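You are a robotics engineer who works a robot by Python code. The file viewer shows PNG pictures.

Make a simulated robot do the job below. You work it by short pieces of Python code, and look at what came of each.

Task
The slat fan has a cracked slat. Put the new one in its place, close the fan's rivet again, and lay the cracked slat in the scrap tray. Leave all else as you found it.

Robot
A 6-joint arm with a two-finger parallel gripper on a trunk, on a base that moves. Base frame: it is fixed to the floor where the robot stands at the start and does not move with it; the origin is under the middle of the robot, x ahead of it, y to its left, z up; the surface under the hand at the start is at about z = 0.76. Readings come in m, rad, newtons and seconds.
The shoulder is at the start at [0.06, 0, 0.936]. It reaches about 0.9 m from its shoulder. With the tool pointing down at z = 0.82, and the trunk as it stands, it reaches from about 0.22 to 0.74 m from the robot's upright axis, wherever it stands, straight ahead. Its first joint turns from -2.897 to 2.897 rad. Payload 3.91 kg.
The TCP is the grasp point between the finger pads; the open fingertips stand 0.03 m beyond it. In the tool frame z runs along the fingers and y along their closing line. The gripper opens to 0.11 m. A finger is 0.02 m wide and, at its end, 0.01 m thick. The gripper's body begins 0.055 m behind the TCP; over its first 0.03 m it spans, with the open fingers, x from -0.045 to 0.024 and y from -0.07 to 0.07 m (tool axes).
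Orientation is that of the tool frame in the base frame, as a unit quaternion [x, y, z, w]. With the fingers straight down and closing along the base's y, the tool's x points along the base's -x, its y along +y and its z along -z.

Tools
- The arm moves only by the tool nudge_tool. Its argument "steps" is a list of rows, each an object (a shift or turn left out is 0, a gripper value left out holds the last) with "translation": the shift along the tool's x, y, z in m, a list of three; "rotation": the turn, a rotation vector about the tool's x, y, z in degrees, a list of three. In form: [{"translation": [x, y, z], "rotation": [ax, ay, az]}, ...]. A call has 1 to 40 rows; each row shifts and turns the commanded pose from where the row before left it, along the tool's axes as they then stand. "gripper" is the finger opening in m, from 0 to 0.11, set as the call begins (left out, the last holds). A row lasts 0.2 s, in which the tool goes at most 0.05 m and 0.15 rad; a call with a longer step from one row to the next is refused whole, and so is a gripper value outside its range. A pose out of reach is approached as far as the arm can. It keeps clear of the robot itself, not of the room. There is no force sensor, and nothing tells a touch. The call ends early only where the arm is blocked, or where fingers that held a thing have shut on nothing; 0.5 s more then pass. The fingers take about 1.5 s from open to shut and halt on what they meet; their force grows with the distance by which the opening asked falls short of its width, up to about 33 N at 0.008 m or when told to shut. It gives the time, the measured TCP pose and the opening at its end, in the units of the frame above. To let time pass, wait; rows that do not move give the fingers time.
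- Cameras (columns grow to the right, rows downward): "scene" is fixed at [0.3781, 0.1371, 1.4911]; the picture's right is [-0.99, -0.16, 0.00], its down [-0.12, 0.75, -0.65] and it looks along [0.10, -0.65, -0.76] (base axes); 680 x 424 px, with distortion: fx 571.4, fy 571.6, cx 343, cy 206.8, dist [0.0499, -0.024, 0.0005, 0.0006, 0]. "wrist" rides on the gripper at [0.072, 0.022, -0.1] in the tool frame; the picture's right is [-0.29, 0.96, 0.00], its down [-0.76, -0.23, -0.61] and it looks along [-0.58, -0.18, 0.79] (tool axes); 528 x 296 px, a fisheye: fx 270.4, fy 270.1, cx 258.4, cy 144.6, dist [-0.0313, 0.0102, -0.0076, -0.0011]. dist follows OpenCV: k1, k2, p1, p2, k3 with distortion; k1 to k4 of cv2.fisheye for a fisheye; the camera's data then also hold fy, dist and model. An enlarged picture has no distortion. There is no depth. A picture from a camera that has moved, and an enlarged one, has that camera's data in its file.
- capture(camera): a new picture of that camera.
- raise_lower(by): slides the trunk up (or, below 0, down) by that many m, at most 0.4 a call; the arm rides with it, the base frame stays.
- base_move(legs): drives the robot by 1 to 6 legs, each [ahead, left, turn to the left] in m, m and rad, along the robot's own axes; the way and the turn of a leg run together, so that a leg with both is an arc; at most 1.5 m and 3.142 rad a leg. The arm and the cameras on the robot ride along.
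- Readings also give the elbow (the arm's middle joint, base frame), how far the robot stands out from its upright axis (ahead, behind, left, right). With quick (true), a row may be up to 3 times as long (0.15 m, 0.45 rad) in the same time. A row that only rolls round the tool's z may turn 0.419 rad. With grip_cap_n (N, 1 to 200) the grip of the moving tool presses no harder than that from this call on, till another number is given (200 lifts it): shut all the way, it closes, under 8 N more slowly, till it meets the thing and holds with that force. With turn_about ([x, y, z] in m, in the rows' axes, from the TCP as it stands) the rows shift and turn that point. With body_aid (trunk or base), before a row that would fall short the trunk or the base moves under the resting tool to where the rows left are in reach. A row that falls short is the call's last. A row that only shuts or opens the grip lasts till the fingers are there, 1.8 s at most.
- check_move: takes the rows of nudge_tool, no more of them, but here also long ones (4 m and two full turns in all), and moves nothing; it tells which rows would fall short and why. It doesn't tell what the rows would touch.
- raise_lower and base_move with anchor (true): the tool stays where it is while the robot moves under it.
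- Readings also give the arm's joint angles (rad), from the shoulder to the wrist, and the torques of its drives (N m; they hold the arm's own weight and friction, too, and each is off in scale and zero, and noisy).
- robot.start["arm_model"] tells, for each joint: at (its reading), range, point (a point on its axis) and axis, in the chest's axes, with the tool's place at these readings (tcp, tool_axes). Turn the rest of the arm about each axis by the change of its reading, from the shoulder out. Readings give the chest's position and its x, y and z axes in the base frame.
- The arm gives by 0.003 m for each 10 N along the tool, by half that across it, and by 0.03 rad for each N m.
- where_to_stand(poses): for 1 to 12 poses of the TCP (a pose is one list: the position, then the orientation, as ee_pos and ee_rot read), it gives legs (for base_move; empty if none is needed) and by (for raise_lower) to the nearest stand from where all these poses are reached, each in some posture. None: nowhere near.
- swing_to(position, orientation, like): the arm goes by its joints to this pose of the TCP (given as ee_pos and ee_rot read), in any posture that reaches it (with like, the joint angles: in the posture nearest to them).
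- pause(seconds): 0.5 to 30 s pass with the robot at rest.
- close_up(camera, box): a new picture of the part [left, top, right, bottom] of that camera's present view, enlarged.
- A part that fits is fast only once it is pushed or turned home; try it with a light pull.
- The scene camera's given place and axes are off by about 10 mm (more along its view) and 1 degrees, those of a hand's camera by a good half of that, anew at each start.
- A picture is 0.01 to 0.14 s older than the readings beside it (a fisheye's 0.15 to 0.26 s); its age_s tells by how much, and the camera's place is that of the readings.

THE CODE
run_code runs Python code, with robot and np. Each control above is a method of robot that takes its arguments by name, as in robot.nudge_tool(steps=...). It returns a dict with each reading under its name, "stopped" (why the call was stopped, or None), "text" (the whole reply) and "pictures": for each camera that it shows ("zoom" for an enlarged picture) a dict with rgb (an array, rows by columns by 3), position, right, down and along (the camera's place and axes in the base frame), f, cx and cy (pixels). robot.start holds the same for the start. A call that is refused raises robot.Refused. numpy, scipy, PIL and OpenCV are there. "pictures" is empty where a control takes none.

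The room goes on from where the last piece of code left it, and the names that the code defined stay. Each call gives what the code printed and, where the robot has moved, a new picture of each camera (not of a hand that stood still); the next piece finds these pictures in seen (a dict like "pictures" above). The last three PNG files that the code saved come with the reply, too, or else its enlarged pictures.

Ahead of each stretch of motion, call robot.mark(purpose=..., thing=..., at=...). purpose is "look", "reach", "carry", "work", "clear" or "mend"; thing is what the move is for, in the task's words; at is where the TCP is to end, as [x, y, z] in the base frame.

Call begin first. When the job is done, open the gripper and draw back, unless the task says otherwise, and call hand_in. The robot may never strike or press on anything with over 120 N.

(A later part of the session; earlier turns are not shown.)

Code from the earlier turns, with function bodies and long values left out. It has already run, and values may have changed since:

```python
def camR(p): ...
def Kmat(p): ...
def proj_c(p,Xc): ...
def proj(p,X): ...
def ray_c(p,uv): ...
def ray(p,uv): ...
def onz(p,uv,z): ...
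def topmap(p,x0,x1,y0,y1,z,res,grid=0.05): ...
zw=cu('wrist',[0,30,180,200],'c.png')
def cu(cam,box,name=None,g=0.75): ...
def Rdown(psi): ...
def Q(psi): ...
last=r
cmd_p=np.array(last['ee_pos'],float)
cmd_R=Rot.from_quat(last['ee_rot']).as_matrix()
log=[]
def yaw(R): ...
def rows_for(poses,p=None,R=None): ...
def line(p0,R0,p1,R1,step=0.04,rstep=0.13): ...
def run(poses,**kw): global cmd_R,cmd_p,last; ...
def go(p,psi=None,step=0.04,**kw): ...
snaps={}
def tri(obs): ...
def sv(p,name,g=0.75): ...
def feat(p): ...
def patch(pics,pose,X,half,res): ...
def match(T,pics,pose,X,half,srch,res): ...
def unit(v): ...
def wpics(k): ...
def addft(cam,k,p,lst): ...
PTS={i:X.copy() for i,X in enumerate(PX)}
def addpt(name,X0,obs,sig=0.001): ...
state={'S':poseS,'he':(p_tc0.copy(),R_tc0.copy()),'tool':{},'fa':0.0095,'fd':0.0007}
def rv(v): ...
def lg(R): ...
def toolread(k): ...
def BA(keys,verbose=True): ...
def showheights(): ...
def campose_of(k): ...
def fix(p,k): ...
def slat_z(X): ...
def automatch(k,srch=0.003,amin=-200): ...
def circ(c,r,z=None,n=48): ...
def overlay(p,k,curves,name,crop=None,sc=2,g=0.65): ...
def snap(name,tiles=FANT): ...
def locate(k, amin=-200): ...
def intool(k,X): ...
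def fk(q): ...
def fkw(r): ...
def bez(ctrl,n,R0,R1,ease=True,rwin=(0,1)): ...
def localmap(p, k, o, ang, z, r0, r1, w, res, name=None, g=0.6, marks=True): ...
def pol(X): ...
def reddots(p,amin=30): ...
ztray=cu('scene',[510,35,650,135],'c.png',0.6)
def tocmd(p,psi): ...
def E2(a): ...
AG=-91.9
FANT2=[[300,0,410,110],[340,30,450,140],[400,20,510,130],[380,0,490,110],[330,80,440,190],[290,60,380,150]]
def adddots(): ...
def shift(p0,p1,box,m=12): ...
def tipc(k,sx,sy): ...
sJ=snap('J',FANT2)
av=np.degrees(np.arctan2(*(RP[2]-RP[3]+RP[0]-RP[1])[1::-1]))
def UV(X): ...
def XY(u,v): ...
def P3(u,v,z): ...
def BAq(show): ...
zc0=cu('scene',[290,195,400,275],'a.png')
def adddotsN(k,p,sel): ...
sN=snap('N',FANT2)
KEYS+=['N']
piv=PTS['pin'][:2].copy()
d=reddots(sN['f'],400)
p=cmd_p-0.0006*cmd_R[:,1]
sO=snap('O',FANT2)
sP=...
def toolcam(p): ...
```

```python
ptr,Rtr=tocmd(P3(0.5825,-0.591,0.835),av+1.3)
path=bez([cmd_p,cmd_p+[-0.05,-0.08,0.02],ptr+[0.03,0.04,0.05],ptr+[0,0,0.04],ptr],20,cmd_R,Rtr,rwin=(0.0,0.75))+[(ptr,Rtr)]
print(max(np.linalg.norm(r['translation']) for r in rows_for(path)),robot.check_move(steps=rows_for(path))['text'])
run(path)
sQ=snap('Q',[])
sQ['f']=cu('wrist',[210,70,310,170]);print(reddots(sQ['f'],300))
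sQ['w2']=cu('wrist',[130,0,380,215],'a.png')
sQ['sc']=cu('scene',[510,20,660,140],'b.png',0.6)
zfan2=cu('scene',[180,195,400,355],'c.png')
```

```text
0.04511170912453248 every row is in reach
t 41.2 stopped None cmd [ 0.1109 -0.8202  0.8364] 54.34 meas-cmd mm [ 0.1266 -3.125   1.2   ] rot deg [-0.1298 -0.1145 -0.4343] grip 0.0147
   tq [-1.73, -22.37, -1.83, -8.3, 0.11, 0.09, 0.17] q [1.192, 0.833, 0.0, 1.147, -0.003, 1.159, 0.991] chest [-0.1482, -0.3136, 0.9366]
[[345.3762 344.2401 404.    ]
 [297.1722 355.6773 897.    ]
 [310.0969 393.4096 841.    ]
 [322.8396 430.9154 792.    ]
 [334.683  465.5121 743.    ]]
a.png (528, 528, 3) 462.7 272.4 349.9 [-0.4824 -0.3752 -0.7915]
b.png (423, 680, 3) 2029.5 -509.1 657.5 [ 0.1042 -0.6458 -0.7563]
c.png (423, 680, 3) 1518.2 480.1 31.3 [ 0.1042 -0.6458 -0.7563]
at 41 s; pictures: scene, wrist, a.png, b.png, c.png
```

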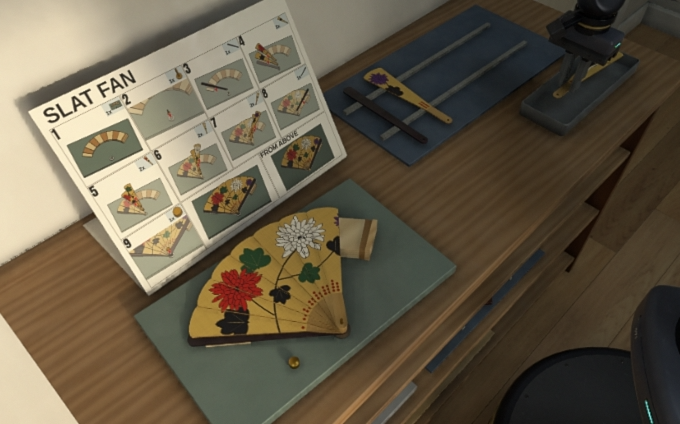

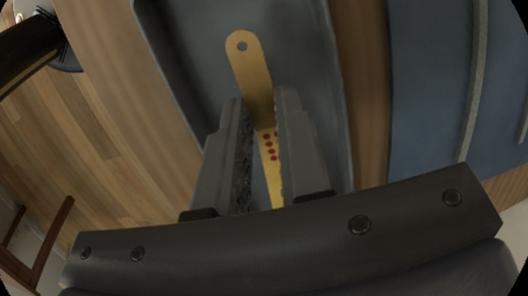

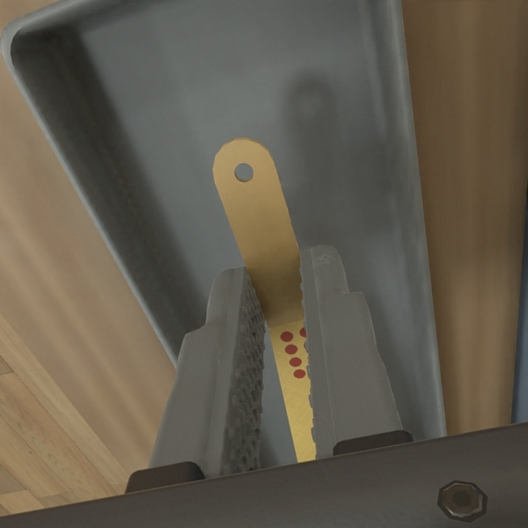

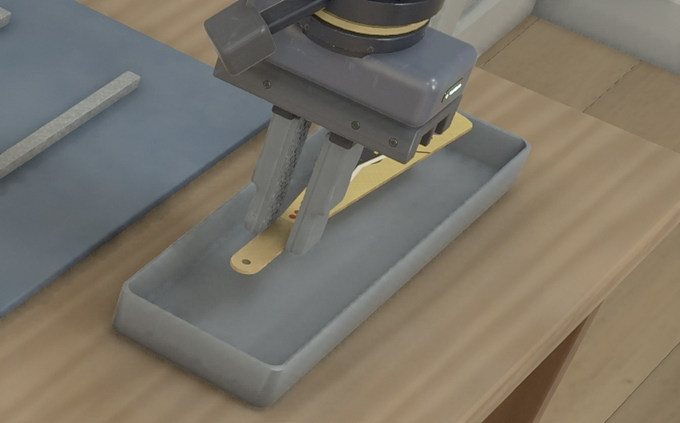

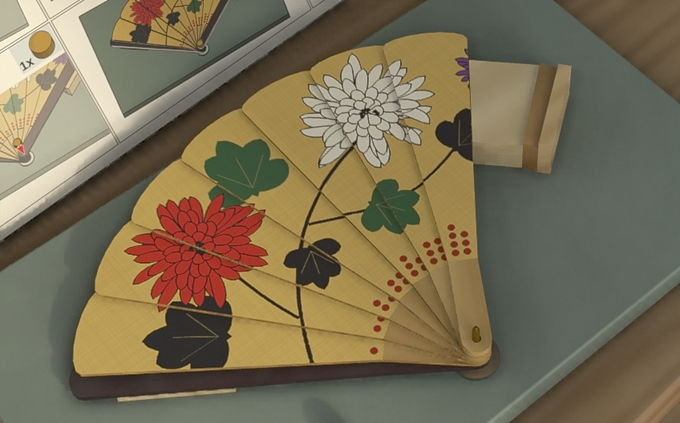

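```python
zjig=cu('scene',[315,200,395,270]);zpin2=cu('scene',[305,295,385,345]);zmid2=cu('scene',[290,260,400,340])
print(toolread('Q')[0],cmd_p)
dz=toolread('Q')[0][2]-0.7972
print(dz)
run([(cmd_p-[0,0,d*dz],cmd_R) for d in (0.3,0.65,0.9,1.0,1.0)])
zt0=cu('scene',[515,45,645,135],'a.png',0.6)
robot.mark(purpose='clear',thing='cracked slat',at=(cmd_p+[0,0,0.05]).tolist())
run([(cmd_p,cmd_R)],gripper=0.028)
zt1=cu('scene',[515,45,645,135],'b.png',0.6)
sv(zjig,'c.png')
```

```text
[ 0.1112 -0.8236  0.8368] [ 0.1109 -0.8202  0.8364]
0.03957061248999405
t 43.1 stopped None cmd [ 0.1109 -0.8202  0.7968] 54.34 meas-cmd mm [ 1.8266 -1.825  -1.8294] rot deg [-0.1298 -0.1145 -0.4343] grip 0.0147
   tq [-1.88, -23.23, -2.15, -7.91, 0.1, 0.16, 0.16] q [1.19, 0.892, 0.0, 1.178, -0.003, 1.07, 0.993] chest [-0.1482, -0.3137, 0.9366]
a.png (423, 680, 3) 2701.6 -768.0 758.7 [ 0.1042 -0.6458 -0.7563]
t 43.6 stopped None cmd [ 0.1109 -0.8202  0.7968] 54.34 meas-cmd mm [ 0.6266 -1.625  -0.7294] rot deg [ 0.0247 -0.1636  0.2323] grip 0.0279
   tq [-1.93, -22.75, -2.13, -8.01, 0.02, 0.09, 0.18] q [1.189, 0.89, 0.0, 1.178, -0.003, 1.072, 1.004] chest [-0.1482, -0.3137, 0.9366]
b.png (423, 680, 3) 2701.6 -768.0 758.7 [ 0.1042 -0.6458 -0.7563]
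at 44 s; pictures: scene, wrist, a.png, b.png, c.png
```

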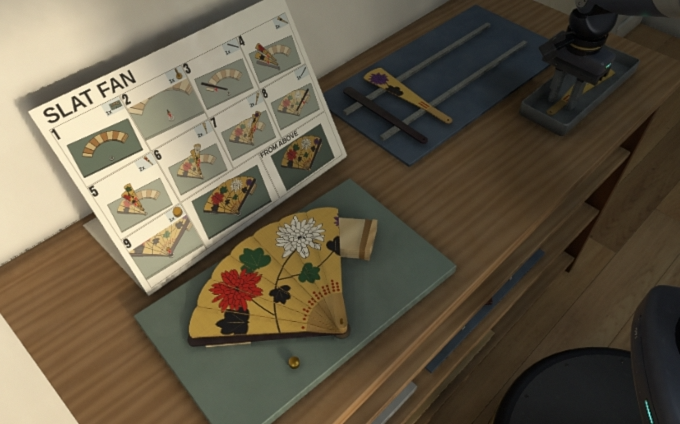

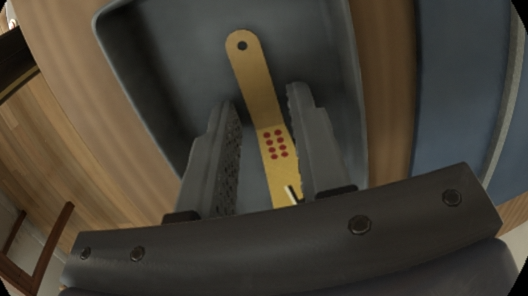

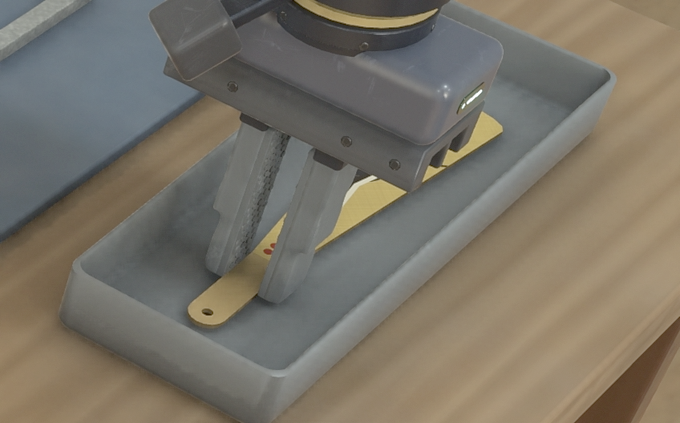

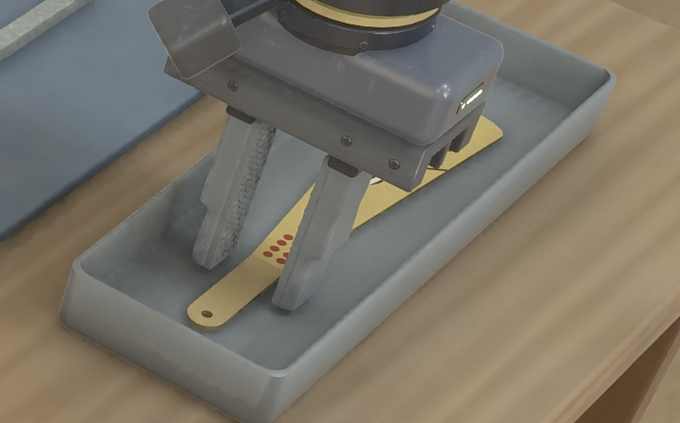

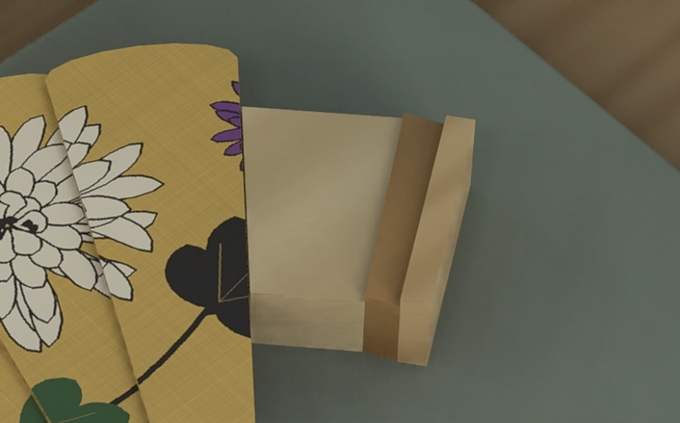

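```python
def loc(X,a,o=None):
    d=np.atleast_2d(X)[:,:2]-(piv if o is None else o);return np.c_[d@E2(a),d@E2(a+90)]*1000
print('riser in slat frame',loc(onz(fix(zjig,'S'),[[403.5,114],[364.5,297]],0.8013),-84.4))
print('slat edge (cracked, shifted)',loc(onz(fix(zc0,'S'),[[449,128],[415,288]],0.8013),-84.4))
print('end stop in guard frame',loc(onz(fix(zjig,'S'),[[446,116],[401,300]],0.8045),AG))
OFFR=np.array([0.0015,-0.0012,-0.0016])
pn=np.r_[PTS['nhole'][:2]+0.0345*E2(-36.9),0.7765-0.0018+0.03]-OFFR;Rn=Rdown(143.1)
robot.mark(purpose='reach',thing='new slat',at=pn.tolist())
path=bez([cmd_p,cmd_p+[0,0,0.08],cmd_p+[0,0,0.09],pn+[0,0,0.07],pn+[0,0,0.05],pn+[0,0,0.004]],15,cmd_R,Rn,rwin=(0.12,0.92))+[(pn+[0,0,0.001],Rn)]+[(pn,Rn)]*3
for p,R in path: print(UV(p)[0],round(p[2],3),round(yaw(R)))
run(path,gripper=0.028)
sR=snap('R',[])
sR['pin']=cu('wrist',[215,15,275,75],'a.png')
sR['f']=cu('wrist',[210,70,310,170],'b.png')
sR['sc']=cu('scene',[360,65,470,140],'c.png')
print(reddots(sR['f'],300))
```

```text
riser in slat frame [[185.2628 -23.8689]
 [125.4562 -17.0771]]
slat edge (cracked, shifted) [[184.5705 -24.0307]
 [124.8608 -17.2671]]
end stop in guard frame [[185.7682 -10.7224]
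 [125.2116  -9.9242]]
[ 0.5815 -0.5889] 0.806 54
[ 0.5819 -0.5884] 0.82 54
[ 0.5844 -0.5848] 0.839 55
[ 0.5933 -0.5722] 0.857 63
[ 0.6076 -0.5521] 0.867 72
[ 0.6241 -0.5287] 0.871 81
[ 0.6416 -0.504 ] 0.872 91
[ 0.6593 -0.4789] 0.872 102
[ 0.6767 -0.4542] 0.869 112
[ 0.6933 -0.4309] 0.864 121
[ 0.7082 -0.4098] 0.858 130
[ 0.7205 -0.3924] 0.848 138
[ 0.7279 -0.3819] 0.833 143
[ 0.7297 -0.3794] 0.819 143
[ 0.7297 -0.3793] 0.81 143
[ 0.7297 -0.3793] 0.807 143
[ 0.7297 -0.3793] 0.806 143
[ 0.7297 -0.3793] 0.806 143
[ 0.7297 -0.3793] 0.806 143
Traceback (most recent call last):
  File "code44", line 11, in <module>
    run(path,gripper=0.028)
    ~~~^^^^^^^^^^^^^^^^^^^^
  File "code11", line 22, in run
    r=robot.nudge_tool(steps=rows_for(poses),**kw)
Refused: row 5 steps farther than a row can; nothing moved
at 44 s; pictures: scene, wrist
```

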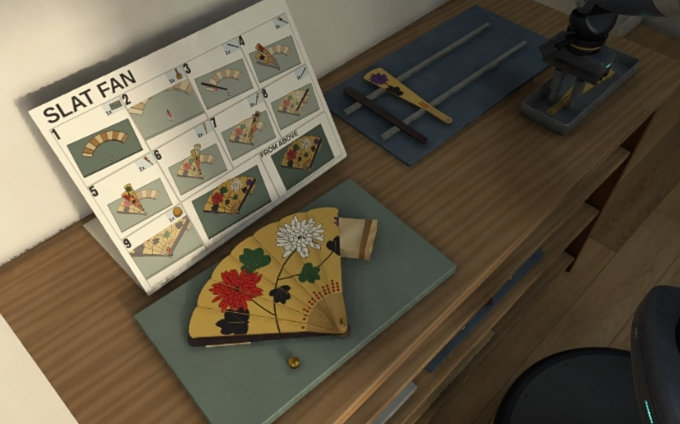

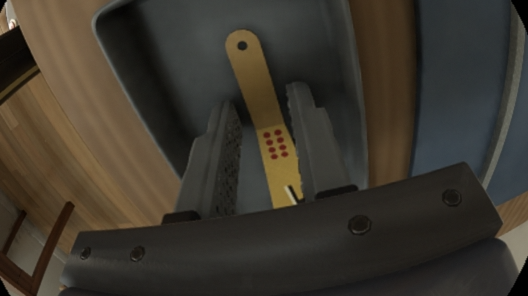

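```python
path=bez([cmd_p,cmd_p+[0,0,0.08],cmd_p+[0,0,0.09],pn+[0,0,0.07],pn+[0,0,0.05],pn+[0,0,0.004]],18,cmd_R,Rn,rwin=(0.08,0.93))+[(pn+[0,0,0.001],Rn)]+[(pn,Rn)]*3
run(path,gripper=0.028)
sR=snap('R',[])
sR['pin']=cu('wrist',[215,15,275,75],'a.png')
sR['f']=cu('wrist',[210,70,310,170],'b.png')
sR['sc']=cu('scene',[360,65,470,140],'c.png')
print(reddots(sR['f'],300))
```

```text
t 48.1 stopped None cmd [ 0.3554 -0.7417  0.8063] 143.10 meas-cmd mm [ 0.6225 -1.4128  1.    ] rot deg [-0.0724  0.1449  0.0423] grip 0.0279
   tq [-1.25, -25.72, -2.25, -8.78, 0.07, 0.09, 0.13] q [0.763, 1.066, 0.0, 0.799, 0.002, 1.276, -0.126] chest [-0.1475, -0.3132, 0.9368]
a.png (528, 528, 3) 1969.7 372.3 1046.0 [ 0.3573 -0.4871 -0.7969]
b.png (528, 528, 3) 1370.7 254.9 395.4 [ 0.3573 -0.4871 -0.7969]
c.png (423, 680, 3) 3237.9 -66.8 800.7 [ 0.1042 -0.6458 -0.7563]
[[361.8091 351.8198 935.    ]
 [304.8133 365.0619 913.    ]
 [373.5718 389.8599 878.    ]
 [317.649  402.6118 859.    ]
 [385.229  427.7928 823.    ]
 [330.3055 439.8778 802.    ]
 [395.9072 462.8144 776.    ]
 [342.0369 474.504  758.    ]]
at 48 s; pictures: scene, wrist, a.png, b.png, c.png
```

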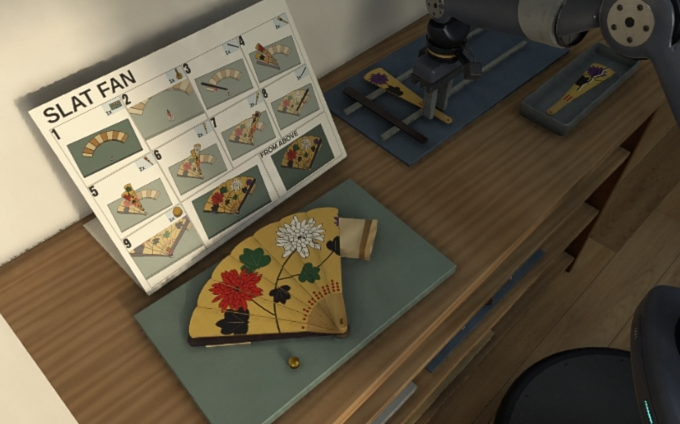

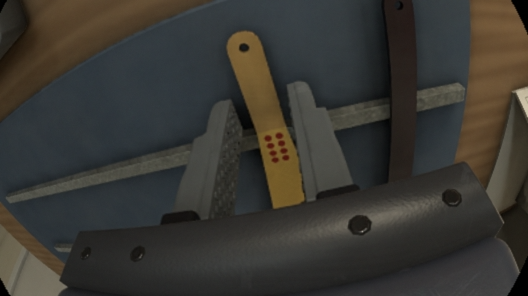

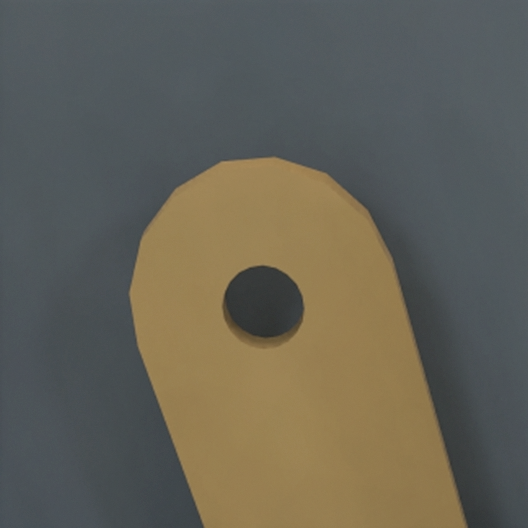

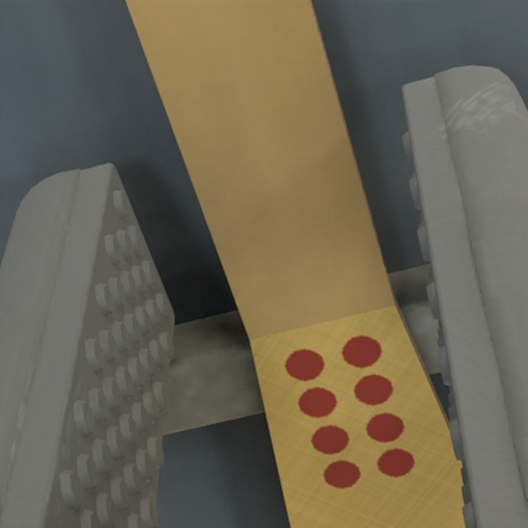

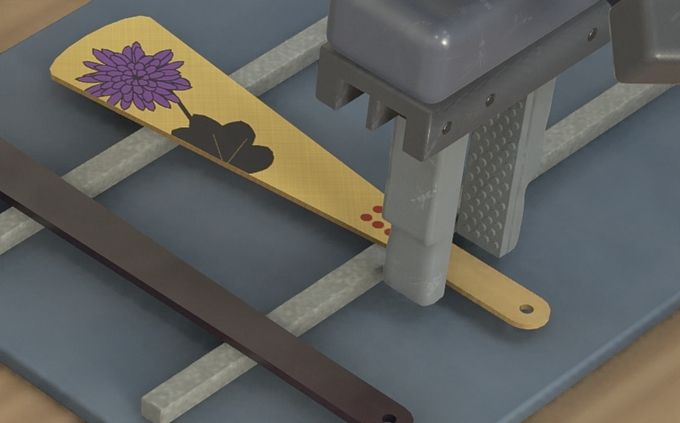

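```python
for z in(0.028,0.029,0.030):
    h=onz(toolcam(sR['pin']),[263,307],z)[0];D=onz(toolcam(sR['f']),reddots(sR['f'],300)[:,:2],z)
    print(z,h*1000,D[:,1]*1000,np.linalg.norm(D-h,axis=1)*1000)
print('N ref');z=0.0286
h=onz(toolcam(sN['pin']),[244,321.5],z)[0];D=onz(toolcam(sN['f']),reddots(sN['f'],400)[:,:2],z)
print(z,h*1000,D[:,1]*1000,np.linalg.norm(D-h,axis=1)*1000)
zt2=cu('scene',[515,35,645,135],'a.png',0.6)
```

```text
0.028 [34.3969  0.6361 28.    ] [ 3.9328 -2.4378  3.955  -2.4199  3.9703 -2.4104  3.9757 -2.4044] [52.8521 52.8704 58.2277 58.2552 63.8198 63.8289 69.2005 69.227 ]
0.029 [34.1182  0.4853 29.    ] [ 3.8094 -2.6143  3.8318 -2.5963  3.8472 -2.5867  3.8527 -2.5806] [53.2932 53.3117 58.7137 58.7414 64.3524 64.3616 69.7781 69.8047]
0.03 [33.8395  0.3345 30.    ] [ 3.6861 -2.7908  3.7087 -2.7726  3.7242 -2.763   3.7297 -2.7569] [53.7343 53.7529 59.1996 59.2276 64.8851 64.8944 70.3556 70.3825]
N ref
0.0286 [33.7358 -0.8238 28.6   ] [ 2.2451 -4.149   2.2473 -4.1529  2.2321 -4.1684  2.2189 -4.18  ] [53.0831 53.0698 58.4974 58.4745 64.103  64.0737 69.5108 69.4804]
a.png (423, 680, 3) 2432.4 -657.6 725.3 [ 0.1042 -0.6458 -0.7563]
at 48 s; pictures: a.png
```

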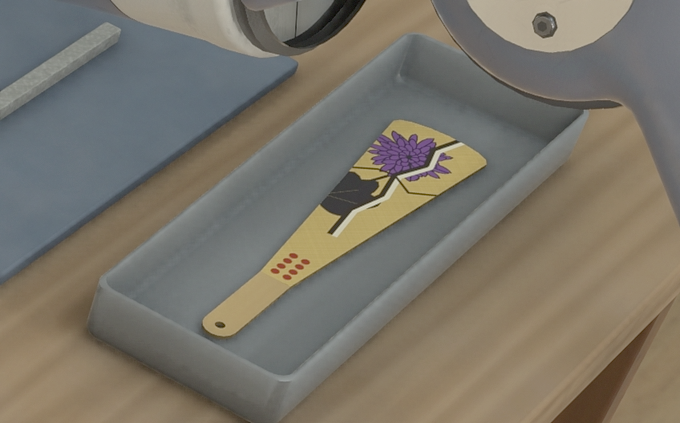

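```python
run([(cmd_p,cmd_R)],gripper=0.0)
sT=snap('T',[])
sT['pin']=cu('wrist',[215,15,275,75],'a.png')
sT['f']=cu('wrist',[210,70,310,170],'b.png')
sT['sc']=cu('scene',[360,65,470,140],'c.png')
d,sc=shift(sR['pin'],sT['pin'],[190,230,340,380],40);print(d,sc)
holeT=np.array([263,307])+d
for z in(0.028,0.029):
    h=onz(toolcam(sT['pin']),holeT,z)[0];D=onz(toolcam(sT['f']),reddots(sT['f'],700)[:,:2],z)
    print(z,h*1000,D[:,1]*1000,np.linalg.norm(D-h,axis=1)*1000)
print(shift(sR['sc'],sT['sc'],[70,35,200,115]),shift(sR['sc'],sT['sc'],[495,285,560,335]))
```

```text
t 48.9 stopped None cmd [ 0.3554 -0.7417  0.8063] 143.10 meas-cmd mm [ 1.3225 -3.1128  0.2   ] rot deg [-0.0724  0.1449  0.0423] grip 0.0148
   tq [-1.72, -25.28, -1.77, -8.36, 0.07, 0.1, 0.18] q [0.764, 1.068, 0.0, 0.796, 0.002, 1.279, -0.127] chest [-0.1475, -0.3132, 0.9368]
a.png (528, 528, 3) 1969.7 372.3 1046.0 [ 0.3589 -0.4875 -0.7959]
b.png (528, 528, 3) 1370.7 254.9 395.4 [ 0.3589 -0.4875 -0.7959]
c.png (423, 680, 3) 3237.9 -66.8 800.7 [ 0.1042 -0.6458 -0.7563]
[-8.8293 -2.7368] 0.998052
0.028 [34.6957  0.1806 28.    ] [-2.965  -2.9621 -2.9608 -2.9489] [52.6978 58.0659 63.6366 69.0124]
0.029 [34.4195  0.026  29.    ] [-3.1459 -3.1429 -3.1416 -3.1296] [53.1376 58.5505 64.1677 69.5884]
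(array([ 2.9912, -2.0811]), np.float32(0.9983687)) (array([ 2.3686, -1.9659]), np.float32(0.99499804))
at 49 s; pictures: scene, wrist, a.png, b.png, c.png
```

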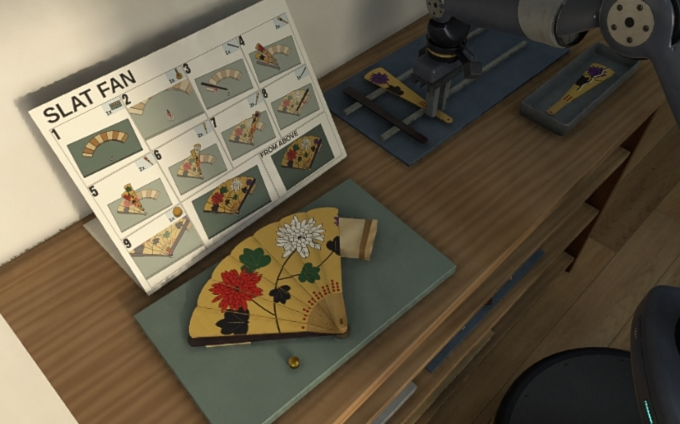

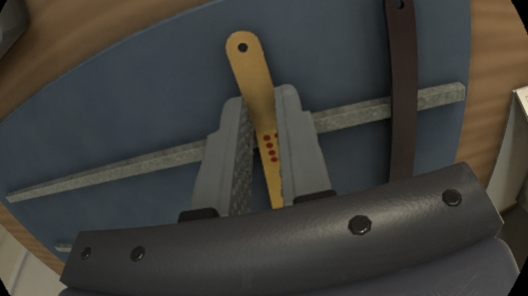

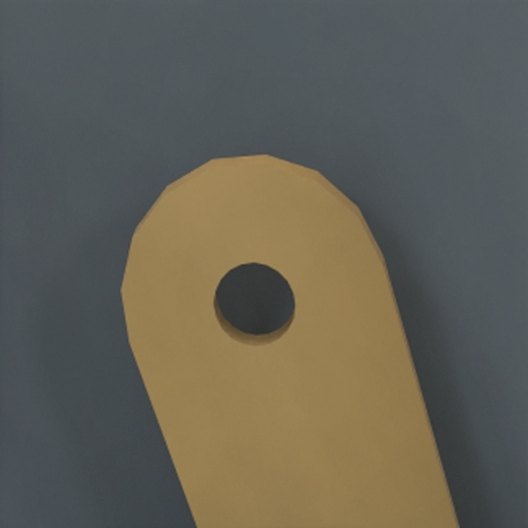

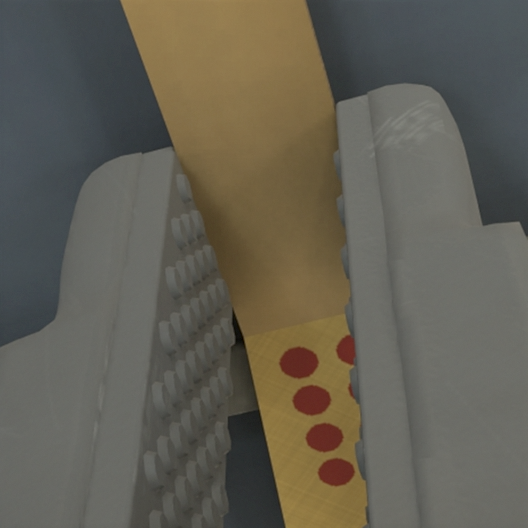

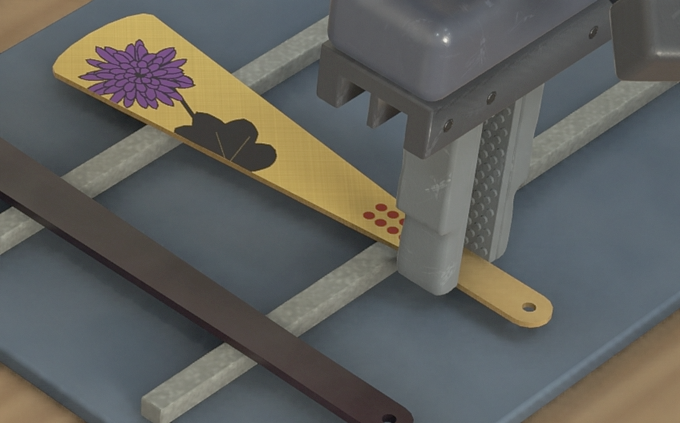

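```python
hT=np.array([0.0345,0.00007,0.0287])
OFF=np.array([0.0003,-0.0007,-0.0014]);ROFF=rv(np.radians([0,-0.1,-0.2]))
Rw=Rdown(96.0);pw=np.r_[piv,0.8118+0.004+0.002]-Rw@hT
p1,R1=tocmd(pw,96.0)
robot.mark(purpose='carry',thing='new slat',at=[float(p1[0]),float(p1[1]),0.831])
u1,v1=UV(p1)[0]
path=bez([cmd_p,cmd_p+[0,0,0.07],P3(0.66,-0.37,0.89),P3(0.53,-0.27,0.89),P3(u1,v1-0.02,0.885),p1+[0,0,0.04],p1+[0,0,0.004]],17,cmd_R,R1,rwin=(0.1,0.8))+[(p1+[0,0,0.001],R1)]+[(p1,R1)]*3
for p,R in path: print(UV(p)[0],round(p[2],3),'tip',UV(p-0.176*R[:,0])[0])
assert all(not(UV(p-0.176*R[:,0])[0][0]>0.735 and UV(p-0.176*R[:,0])[0][1]>-0.235) for p,R in path)
run(path)
def holecheck(k,hT,ref,amin=-62):
    s=snap(k,FANT2);p,R=locate(k,amin)
    s['pin']=cu('wrist',[215,15,275,75],'a.png');s['f']=cu('wrist',[210,70,310,170])
    s['scf']=cu('scene',[300,280,390,340],'c.png')
    h=p+R@hT
    print('hole',h,'hole-pin',(h-PTS['pin'])*1000,'pin in tool',intool(k,PTS['pin'])*1000,'slat angle %.2f'%(yaw(R)-180),'tip dz mm',-R[2,0]*175,'roll',np.degrees(R[2,1]))
    overlay(s['pin'],k,[circ(h,0.0025),circ(PTS['pin'],0.0007,n=16)],'a.png',[100,130,420,450],2)
    overlay(s['scf'],'S',[circ(h,0.0025,n=20),circ(PTS['pin'],0.0007,n=8)],'b.png',[240,190,400,350],4)
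    return s
sU=holecheck('U',hT,sT);print(reddots(sU['f'],700),reddots(sT['f'],700))
```

```text
[ 0.7288 -0.3791] 0.818 tip [ 0.9048 -0.379 ]
[ 0.7223 -0.3772] 0.837 tip [ 0.8983 -0.3771]
[ 0.7056 -0.3694] 0.855 tip [ 0.8816 -0.3705]
[ 0.6821 -0.3527] 0.867 tip [ 0.8576 -0.3658]
[ 0.6571 -0.328 ] 0.875 tip [ 0.831  -0.3547]
[ 0.633  -0.2969] 0.88 tip [ 0.8041 -0.3384]
[ 0.6112 -0.2611] 0.883 tip [ 0.7777 -0.318 ]
[ 0.592  -0.2219] 0.885 tip [ 0.7524 -0.2943]
[ 0.5757 -0.181 ] 0.886 tip [ 0.7285 -0.2682]
[ 0.5622 -0.1395] 0.886 tip [ 0.7062 -0.2407]
[ 0.5516 -0.0987] 0.885 tip [ 0.6857 -0.2127]
[ 0.5435 -0.06  ] 0.884 tip [ 0.6674 -0.185 ]
[ 0.5377 -0.0244] 0.882 tip [ 0.6571 -0.1537]
[0.5339 0.0068] 0.879 tip [ 0.6534 -0.1224]
[0.5319 0.0323] 0.874 tip [ 0.6513 -0.0969]
[0.5312 0.0486] 0.864 tip [ 0.6506 -0.0806]
[0.5312 0.0511] 0.852 tip [ 0.6506 -0.0782]
[0.5312 0.0511] 0.849 tip [ 0.6506 -0.0782]
[0.5312 0.0511] 0.848 tip [ 0.6506 -0.0782]
[0.5312 0.0511] 0.848 tip [ 0.6506 -0.0782]
[0.5312 0.0511] 0.848 tip [ 0.6506 -0.0782]
t 53.8 stopped None cmd [ 0.4553 -0.2783  0.8479] 95.80 meas-cmd mm [-1.1642 -0.656   0.1   ] rot deg [-0.0083  0.0619 -0.0381] grip 0.0148
   tq [-1.15, -22.73, -1.72, -8.29, 0.13, 0.12, 0.11] q [-0.066, 0.81, 0.0, 1.152, 0.005, 1.18, 1.529] chest [-0.1475, -0.3138, 0.9358]
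U matched 102 [ 0.1992 -0.6087  0.    ]
U matched 103 [ 0.0024 -0.0074  0.    ]
U tool [ 0.4542 -0.2785  0.8466] yaw 95.70 -cmd [-1.0583 -0.1951 -1.3107] [-0.2522 -0.1047  0.1021] tip [ 0.4543 -0.2785  0.8166] medres 0.2579822811776822
a.png (528, 528, 3) 1969.7 372.3 1046.0 [-0.1178 -0.5927 -0.7968]
c.png (423, 680, 3) 4056.2 325.6 -518.8 [ 0.1042 -0.6458 -0.7563]
hole [ 0.451  -0.2442  0.8179] hole-pin [-1.0514  0.5334  6.1275] pin in tool [33.8654  1.0363 34.8319] slat angle -84.30 tip dz mm 0.013733483726192243 roll 0.2519132884979918
[[299.4057 363.1892 901.    ]
 [312.1366 400.4543 875.    ]
 [324.8663 437.7601 819.    ]
 [336.6617 472.271  773.    ]] [[298.9776 362.7415 915.    ]
 [311.7804 400.2972 863.    ]
 [324.4988 437.6528 805.    ]
 [336.3633 472.2188 761.    ]]
at 54 s; pictures: scene, wrist, c.png, a.png, b.png
```

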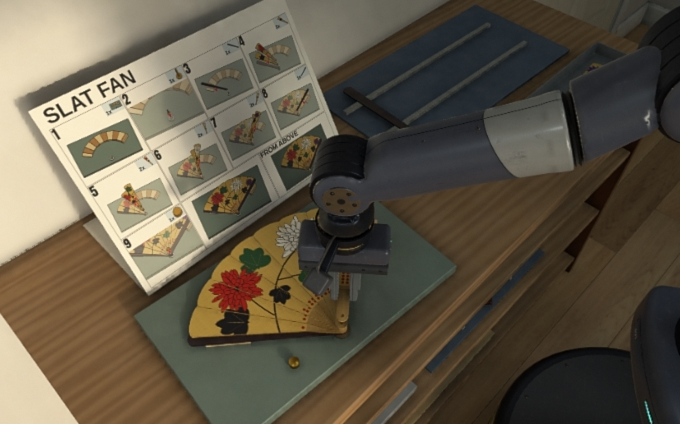

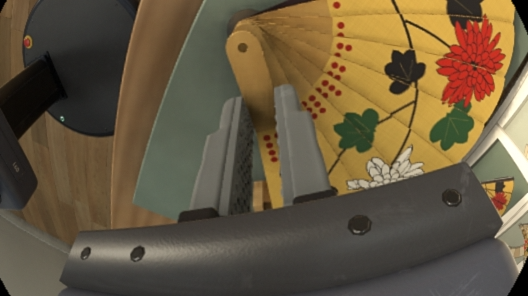

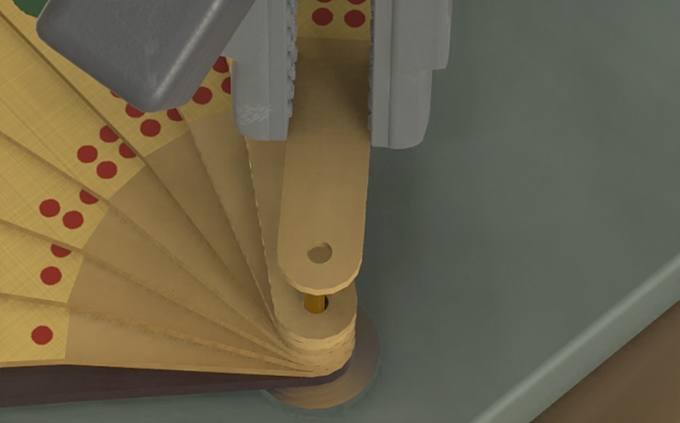

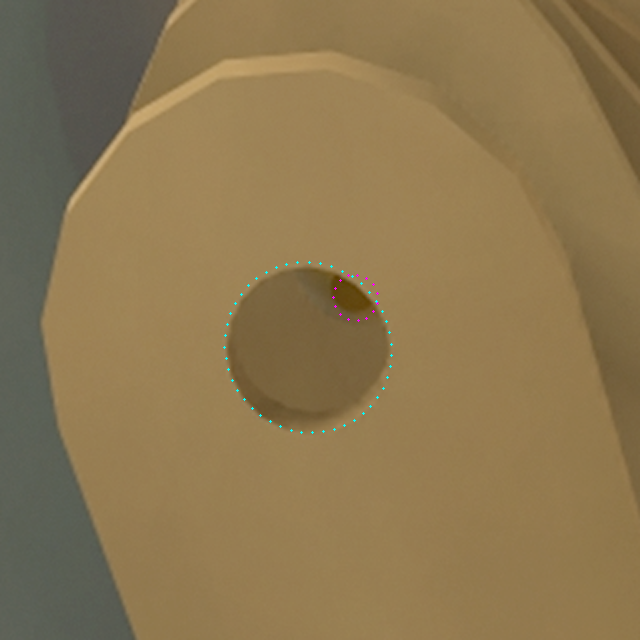

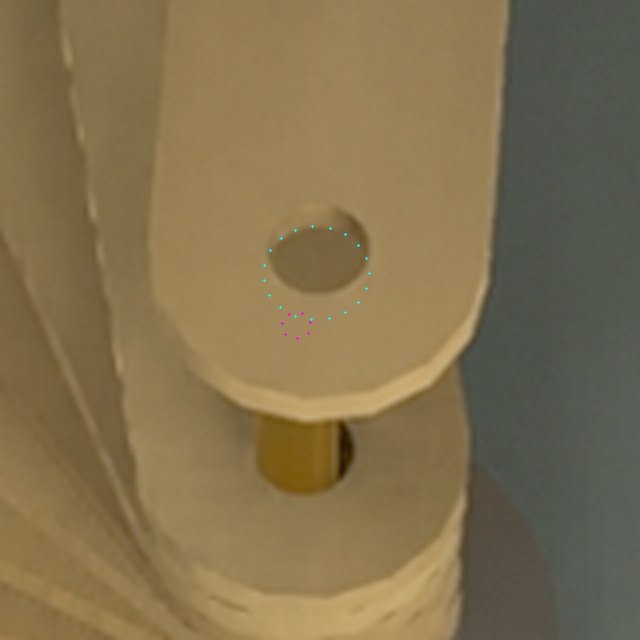

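```python
def tipcur(k): return [np.array([tipc(k,1,1),tipc(k,1,-1)])]
overlay(sU['scf'],'S',tipcur('U'),'a.png',[220,90,450,190],4)
overlay(sN['scf'],'S',tipcur('N'),'b.png',[220,120,450,220],4)
overlay(sO['scf'],'S',tipcur('O'),'c.png',[220,120,450,220],4)
for k in 'UNO': print(k,proj(fix(snaps[k]['scf'],'S'),tipcur(k)[0]),snaps[k]['scf']['age_s'],snaps[k]['w']['age_s'])
for l in log:
    p,R=fkw(l[2]);print(l[2]['time_s'],l[0],'fk-cmd',((p-l[0])*1000).round(1),np.degrees(lg(l[1].T@R)).round(2),'ee-cmd',((l[2]['ee_pos']-l[0])*1000).round(1),l[2]['chest position'],l[2]['robot x, y, heading'])
```

```text
U [[286.662  146.0226]
 [371.3039 151.7061]] 0.068 0.206
N [[259.4507 189.6044]
 [382.8754 197.4872]] 0.075 0.213
O [[281.7866 182.5584]
 [364.5253 188.2404]] 0.037 0.209
10.1 [ 0.385 -0.305  0.915] fk-cmd [-0.2 -1.8 -2.1] [ 0.18 -0.14  0.02] ee-cmd [ 0.4 -3.  -1.5] [-0.1475, -0.3124, 0.9365] [-0.145, -0.3114, -0.01]
11.5 [ 0.454 -0.243  0.893] fk-cmd [-1.2 -0.2 -1. ] [ 0.24 -0.1  -0.14] ee-cmd [-1.3 -1.8 -0.5] [-0.1473, -0.3122, 0.9365] [-0.145, -0.3114, -0.01]
12.4 [ 0.4527 -0.2424  0.8555] fk-cmd [-1.3 -0.5 -0.7] [ 0.19 -0.09  0.1 ] ee-cmd [ 0.3 -1.5 -0.9] [-0.1473, -0.3122, 0.9366] [-0.145, -0.3114, -0.01]
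13.1 [ 0.4523 -0.2431  0.8377] fk-cmd [-0.2 -1.3 -0.1] [ 0.02 -0.06  0.05] ee-cmd [-0.6 -0.9 -1.1] [-0.1472, -0.3122, 0.9365] [-0.145, -0.3114, -0.01]
14.2 [ 0.4525 -0.2429  0.8369] fk-cmd [-0.6 -0.6 -0.4] [ 0.24 -0.1   0.05] ee-cmd [-0.5 -0.7 -0.7] [-0.1474, -0.3123, 0.9365] [-0.145, -0.3114, -0.01]
15.8 [ 0.4525 -0.2429  0.8489] fk-cmd [-0.4 -1.5 -0. ] [ 0.13 -0.08  0.05] ee-cmd [-0.9 -2.1 -0.7] [-0.1472, -0.3122, 0.9365] [-0.145, -0.3114, -0.01]
17.9 [ 0.505  -0.183   0.8098] fk-cmd [-0.  -1.7  0.5] [ 0.19 -0.11  0.04] ee-cmd [ 0.6 -2.2  0.6] [-0.1472, -0.3121, 0.9366] [-0.145, -0.3114, -0.01]
18.5 [ 0.505  -0.183   0.8098] fk-cmd [ 0.2 -2.9  0.4] [ 0.31 -0.14  0.1 ] ee-cmd [ 1.4 -3.1  0.6] [-0.1471, -0.3121, 0.9365] [-0.145, -0.3114, -0.01]
20.7 [ 0.4513 -0.2785  0.8349] fk-cmd [-0.3 -1.1 -0.8] [-0.07  0.03 -0.06] ee-cmd [-0.8 -1.3 -0.1] [-0.1472, -0.3123, 0.9365] [-0.145, -0.3114, -0.01]
21.2 [ 0.4512 -0.2785  0.8331] fk-cmd [-0.8 -1.2  0.1] [-0.07  0.03 -0.06] ee-cmd [-1.1 -1.8 -1.1] [-0.1473, -0.3123, 0.9365] [-0.145, -0.3114, -0.01]
22.0 [ 0.4512 -0.2785  0.8331] fk-cmd [-0.3 -1.1  0.2] [-0.07  0.03 -0.06] ee-cmd [-1.  -2.1 -1.5] [-0.1472, -0.3123, 0.9365] [-0.145, -0.3114, -0.01]
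23.8 [ 0.4512 -0.2785  0.8631] fk-cmd [ 0.1 -1.1 -0.1] [-0.07  0.03 -0.07] ee-cmd [ 0.3 -0.2 -0.8] [-0.1473, -0.3123, 0.9365] [-0.145, -0.3114, -0.01]
27.7 [ 0.3975 -0.678   0.8334] fk-cmd [ 0.5 -1.9 -0.8] [0.05 0.13 0.11] ee-cmd [ 2.3 -1.8 -1. ] [-0.1476, -0.3136, 0.9359] [-0.145, -0.3114, -0.01]
28.8 [ 0.3975 -0.678   0.8062] fk-cmd [ 0.8 -0.7 -0.2] [ 0.06 -0.04 -0.  ] ee-cmd [ 3.  -1.4 -1. ] [-0.1476, -0.3136, 0.936] [-0.145, -0.3114, -0.01]
29.4 [ 0.3975 -0.678   0.8062] fk-cmd [ 0.5 -0.4 -1.6] [ 0.06 -0.04  0.  ] ee-cmd [ 2.3 -1.  -1.3] [-0.1475, -0.3136, 0.9359] [-0.145, -0.3114, -0.01]
33.8 [ 0.4556 -0.2783  0.8316] fk-cmd [ 0.7 -0.4 -1.1] [ 0.29 -0.   -0.18] ee-cmd [ 0.4 -1.1 -1.4] [-0.1468, -0.3124, 0.9355] [-0.145, -0.3114, -0.01]
34.3 [ 0.455  -0.2783  0.8316] fk-cmd [ 1.4 -1.5 -1.1] [ 0.29 -0.   -0.18] ee-cmd [ 1.4 -2.3 -1. ] [-0.1468, -0.3124, 0.9355] [-0.145, -0.3114, -0.01]
34.9 [ 0.455  -0.2783  0.8316] fk-cmd [ 0.7 -0.4 -0.5] [-0.11 -0.02 -0.29] ee-cmd [ 1.  -2.1 -0.6] [-0.1468, -0.3124, 0.9355] [-0.145, -0.3114, -0.01]
36.6 [ 0.455  -0.2783  0.8616] fk-cmd [-0.1 -0.4  0.4] [-0.23 -0.02 -0.29] ee-cmd [-1.2 -0.1  0.7] [-0.1469, -0.3124, 0.9355] [-0.145, -0.3114, -0.01]
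41.2 [ 0.1109 -0.8202  0.8364] fk-cmd [-0.9 -1.9  1. ] [-0.11 -0.17 -0.3 ] ee-cmd [ 0.1 -3.1  1.2] [-0.1482, -0.3136, 0.9366] [-0.145, -0.3114, -0.01]
43.1 [ 0.1109 -0.8202  0.7968] fk-cmd [-0.1 -1.1 -0.6] [-0.06 -0.13 -0.31] ee-cmd [ 1.8 -1.8 -1.8] [-0.1482, -0.3137, 0.9366] [-0.145, -0.3114, -0.01]
43.6 [ 0.1109 -0.8202  0.7968] fk-cmd [ 0.4 -0.8  0.5] [-0.06 -0.13  0.26] ee-cmd [ 0.6 -1.6 -0.7] [-0.1482, -0.3137, 0.9366] [-0.145, -0.3114, -0.01]
48.1 [ 0.3554 -0.7417  0.8063] fk-cmd [ 0.6 -0.2  1.4] [-0.08 -0.01 -0.01] ee-cmd [ 0.6 -1.4  1. ] [-0.1475, -0.3132, 0.9368] [-0.145, -0.3114, -0.01]
48.9 [ 0.3554 -0.7417  0.8063] fk-cmd [ 0.3 -0.7  1.1] [-0.1   0.1  -0.01] ee-cmd [ 1.3 -3.1  0.2] [-0.1475, -0.3132, 0.9368] [-0.145, -0.3114, -0.01]
53.8 [ 0.4553 -0.2783  0.8479] fk-cmd [-1.8 -2.  -0.8] [0.07 0.11 0.09] ee-cmd [-1.2 -0.7  0.1] [-0.1475, -0.3138, 0.9358] [-0.145, -0.3114, -0.01]
at 54 s; pictures: a.png, b.png, c.png
```

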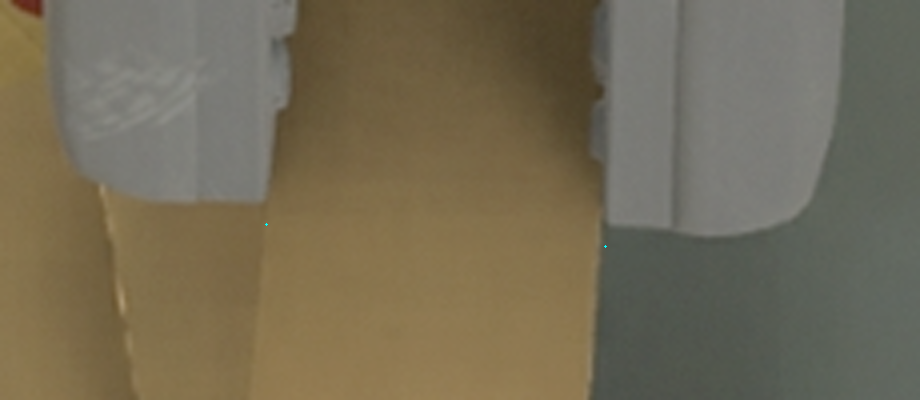

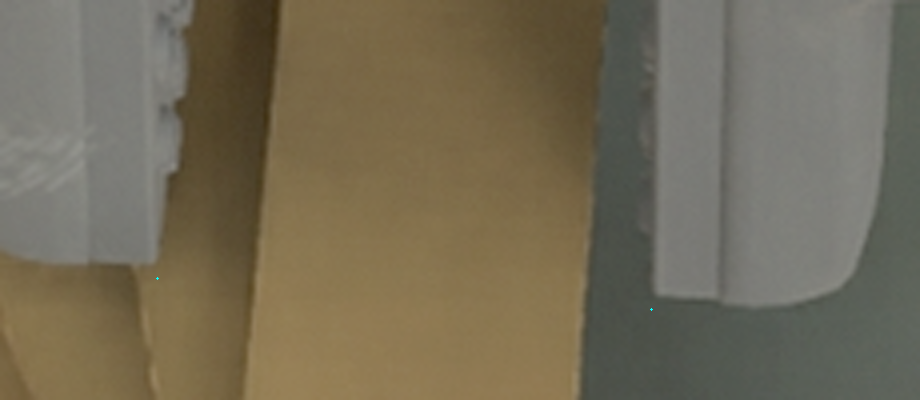

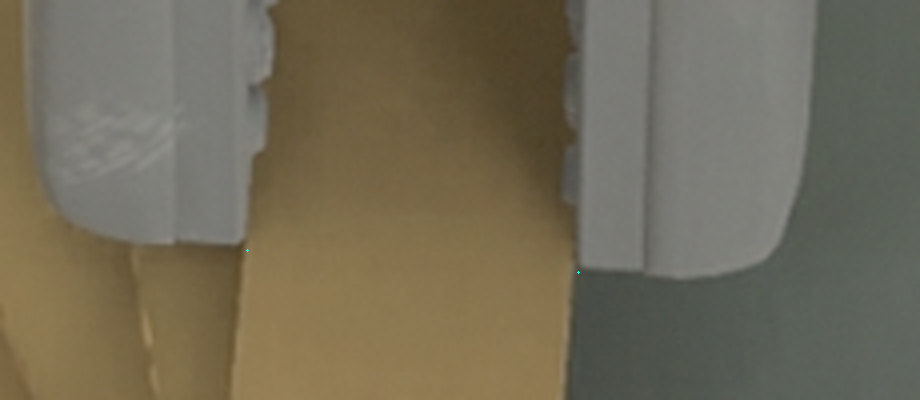

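```python
def turn_about(p,R,hT,dpsi):
    h=p+R@hT;R2=rv([0,0,np.radians(dpsi)])@R;return h-R2@hT,R2
p,R=turn_about(cmd_p+[0.0008,0,0],cmd_R,hT,0.3)
run([(p-[0,0,d],R) for d in (0.0015,0.004,0.0055,0.0055,0.0055)])
sV=holecheck('V',hT,sT)
```

```text
t 54.9 stopped None cmd [ 0.4562 -0.2783  0.8424] 96.10 meas-cmd mm [ 0.2558 -1.9743  0.3   ] rot deg [-0.0174  0.2237 -0.0619] grip 0.0148
   tq [-1.76, -22.45, -1.88, -8.44, 0.06, 0.1, 0.16] q [-0.066, 0.822, 0.0, 1.145, 0.005, 1.173, 1.52] chest [-0.1475, -0.3138, 0.9358]
V matched 99 [ 0.2582 -0.2007  0.    ]
V matched 102 [ 0.006  -0.0085  0.    ]
V tool [ 0.4565 -0.2795  0.841 ] yaw 96.19 -cmd [ 0.2664 -1.1622 -1.4064] [-0.1894 -0.1075 -0.0856] tip [ 0.4566 -0.2795  0.811 ] medres 0.26356288448770027
a.png (528, 528, 3) 1969.7 372.3 1046.0 [-0.1117 -0.5938 -0.7968]
c.png (423, 680, 3) 4056.2 325.6 -518.8 [ 0.1042 -0.6458 -0.7563]
hole [ 0.453  -0.2452  0.8123] hole-pin [ 0.93   -0.4491  0.5298] pin in tool [35.0467 -0.808  29.2268] slat angle -83.81 tip dz mm 0.023396164254702867 roll 0.18929789572832023
at 55 s; pictures: scene, wrist, c.png, a.png, b.png
```

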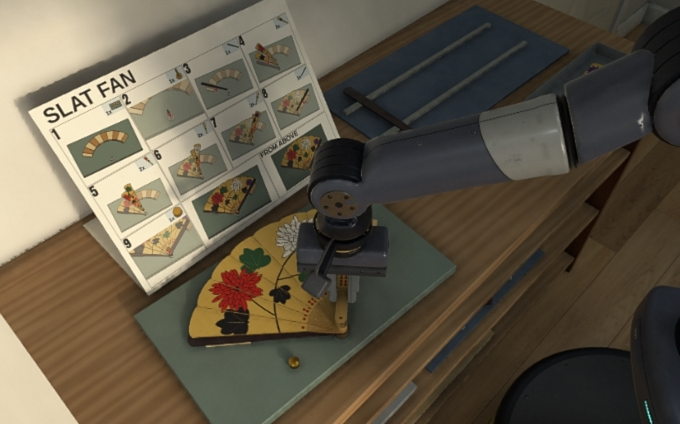

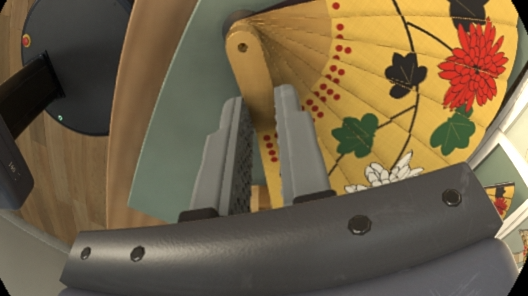

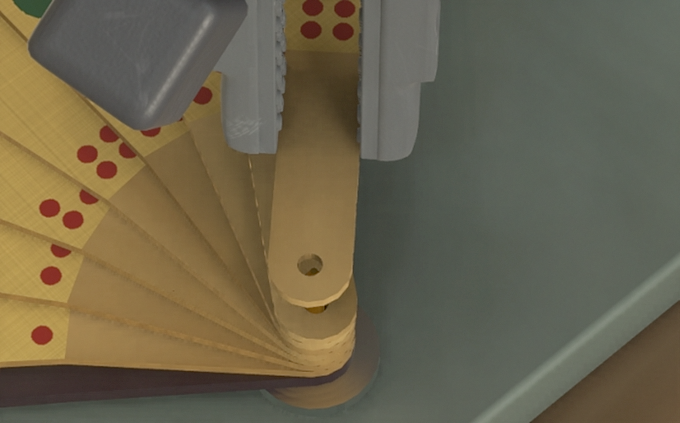

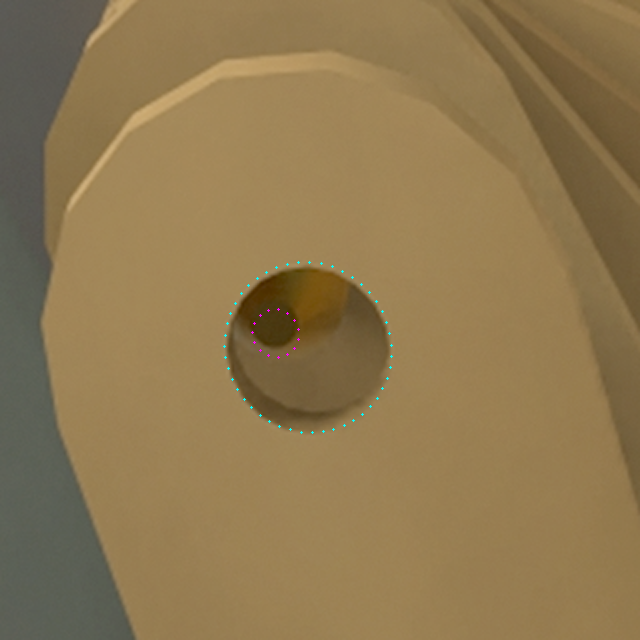

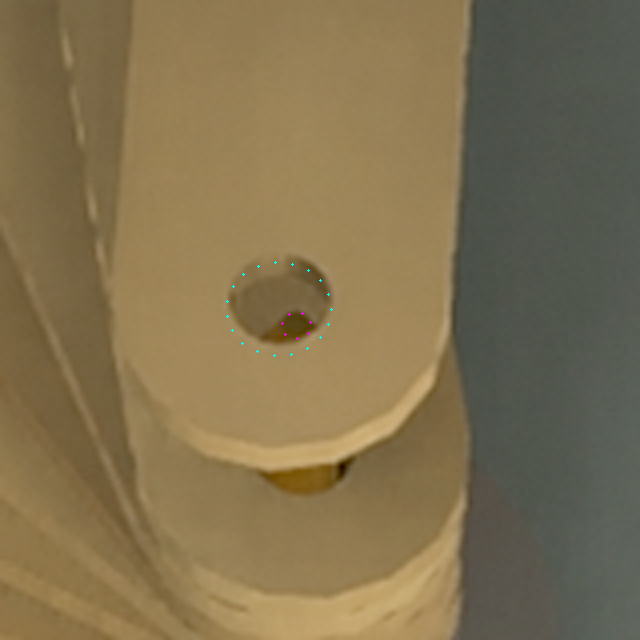

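```python
p=cmd_p+[-0.0007,0.0006,0]
run([(p-[0,0,d],cmd_R) for d in (0.0002,0.0014,0.003,0.0055,0.008,0.0098,0.0106,0.0106,0.0106)])
sW=holecheck('W',hT,sT);print(reddots(sW['f'],700))
```

```text
t 56.8 stopped None cmd [ 0.4555 -0.2777  0.8318] 96.10 meas-cmd mm [ 0.6558 -0.8743 -1.5   ] rot deg [ 0.068   0.1471 -0.2236] grip 0.0148
   tq [-1.39, -22.4, -1.97, -8.29, 0.13, -0.04, 0.08] q [-0.068, 0.836, 0.0, 1.157, 0.003, 1.148, 1.522] chest [-0.1475, -0.3138, 0.9358]
W matched 85 [-0.4666 -0.1324  0.    ]
W matched 91 [-0.0002  0.0008  0.    ]
W tool [ 0.4559 -0.2784  0.8302] yaw 96.21 -cmd [ 0.3647 -0.6329 -1.6314] [-0.1829 -0.1009 -0.1068] tip [ 0.456  -0.2783  0.8002] medres 0.22173331108330901
a.png (528, 528, 3) 1969.7 372.3 1046.0 [-0.1124 -0.5954 -0.7956]
c.png (423, 680, 3) 4056.2 325.6 -518.8 [ 0.1042 -0.6458 -0.7563]
hole [ 0.4523 -0.244   0.8015] hole-pin [  0.3121   0.6819 -10.2913] pin in tool [33.8556 -0.2811 18.4075] slat angle -83.79 tip dz mm 0.0031934275625237598 roll 0.1828115546509411
[[299.1907 363.6472 931.    ]
 [311.9696 401.2176 871.    ]
 [324.739  438.6195 820.    ]
 [336.5246 473.1554 772.    ]]
at 57 s; pictures: scene, wrist, c.png, a.png, b.png
```

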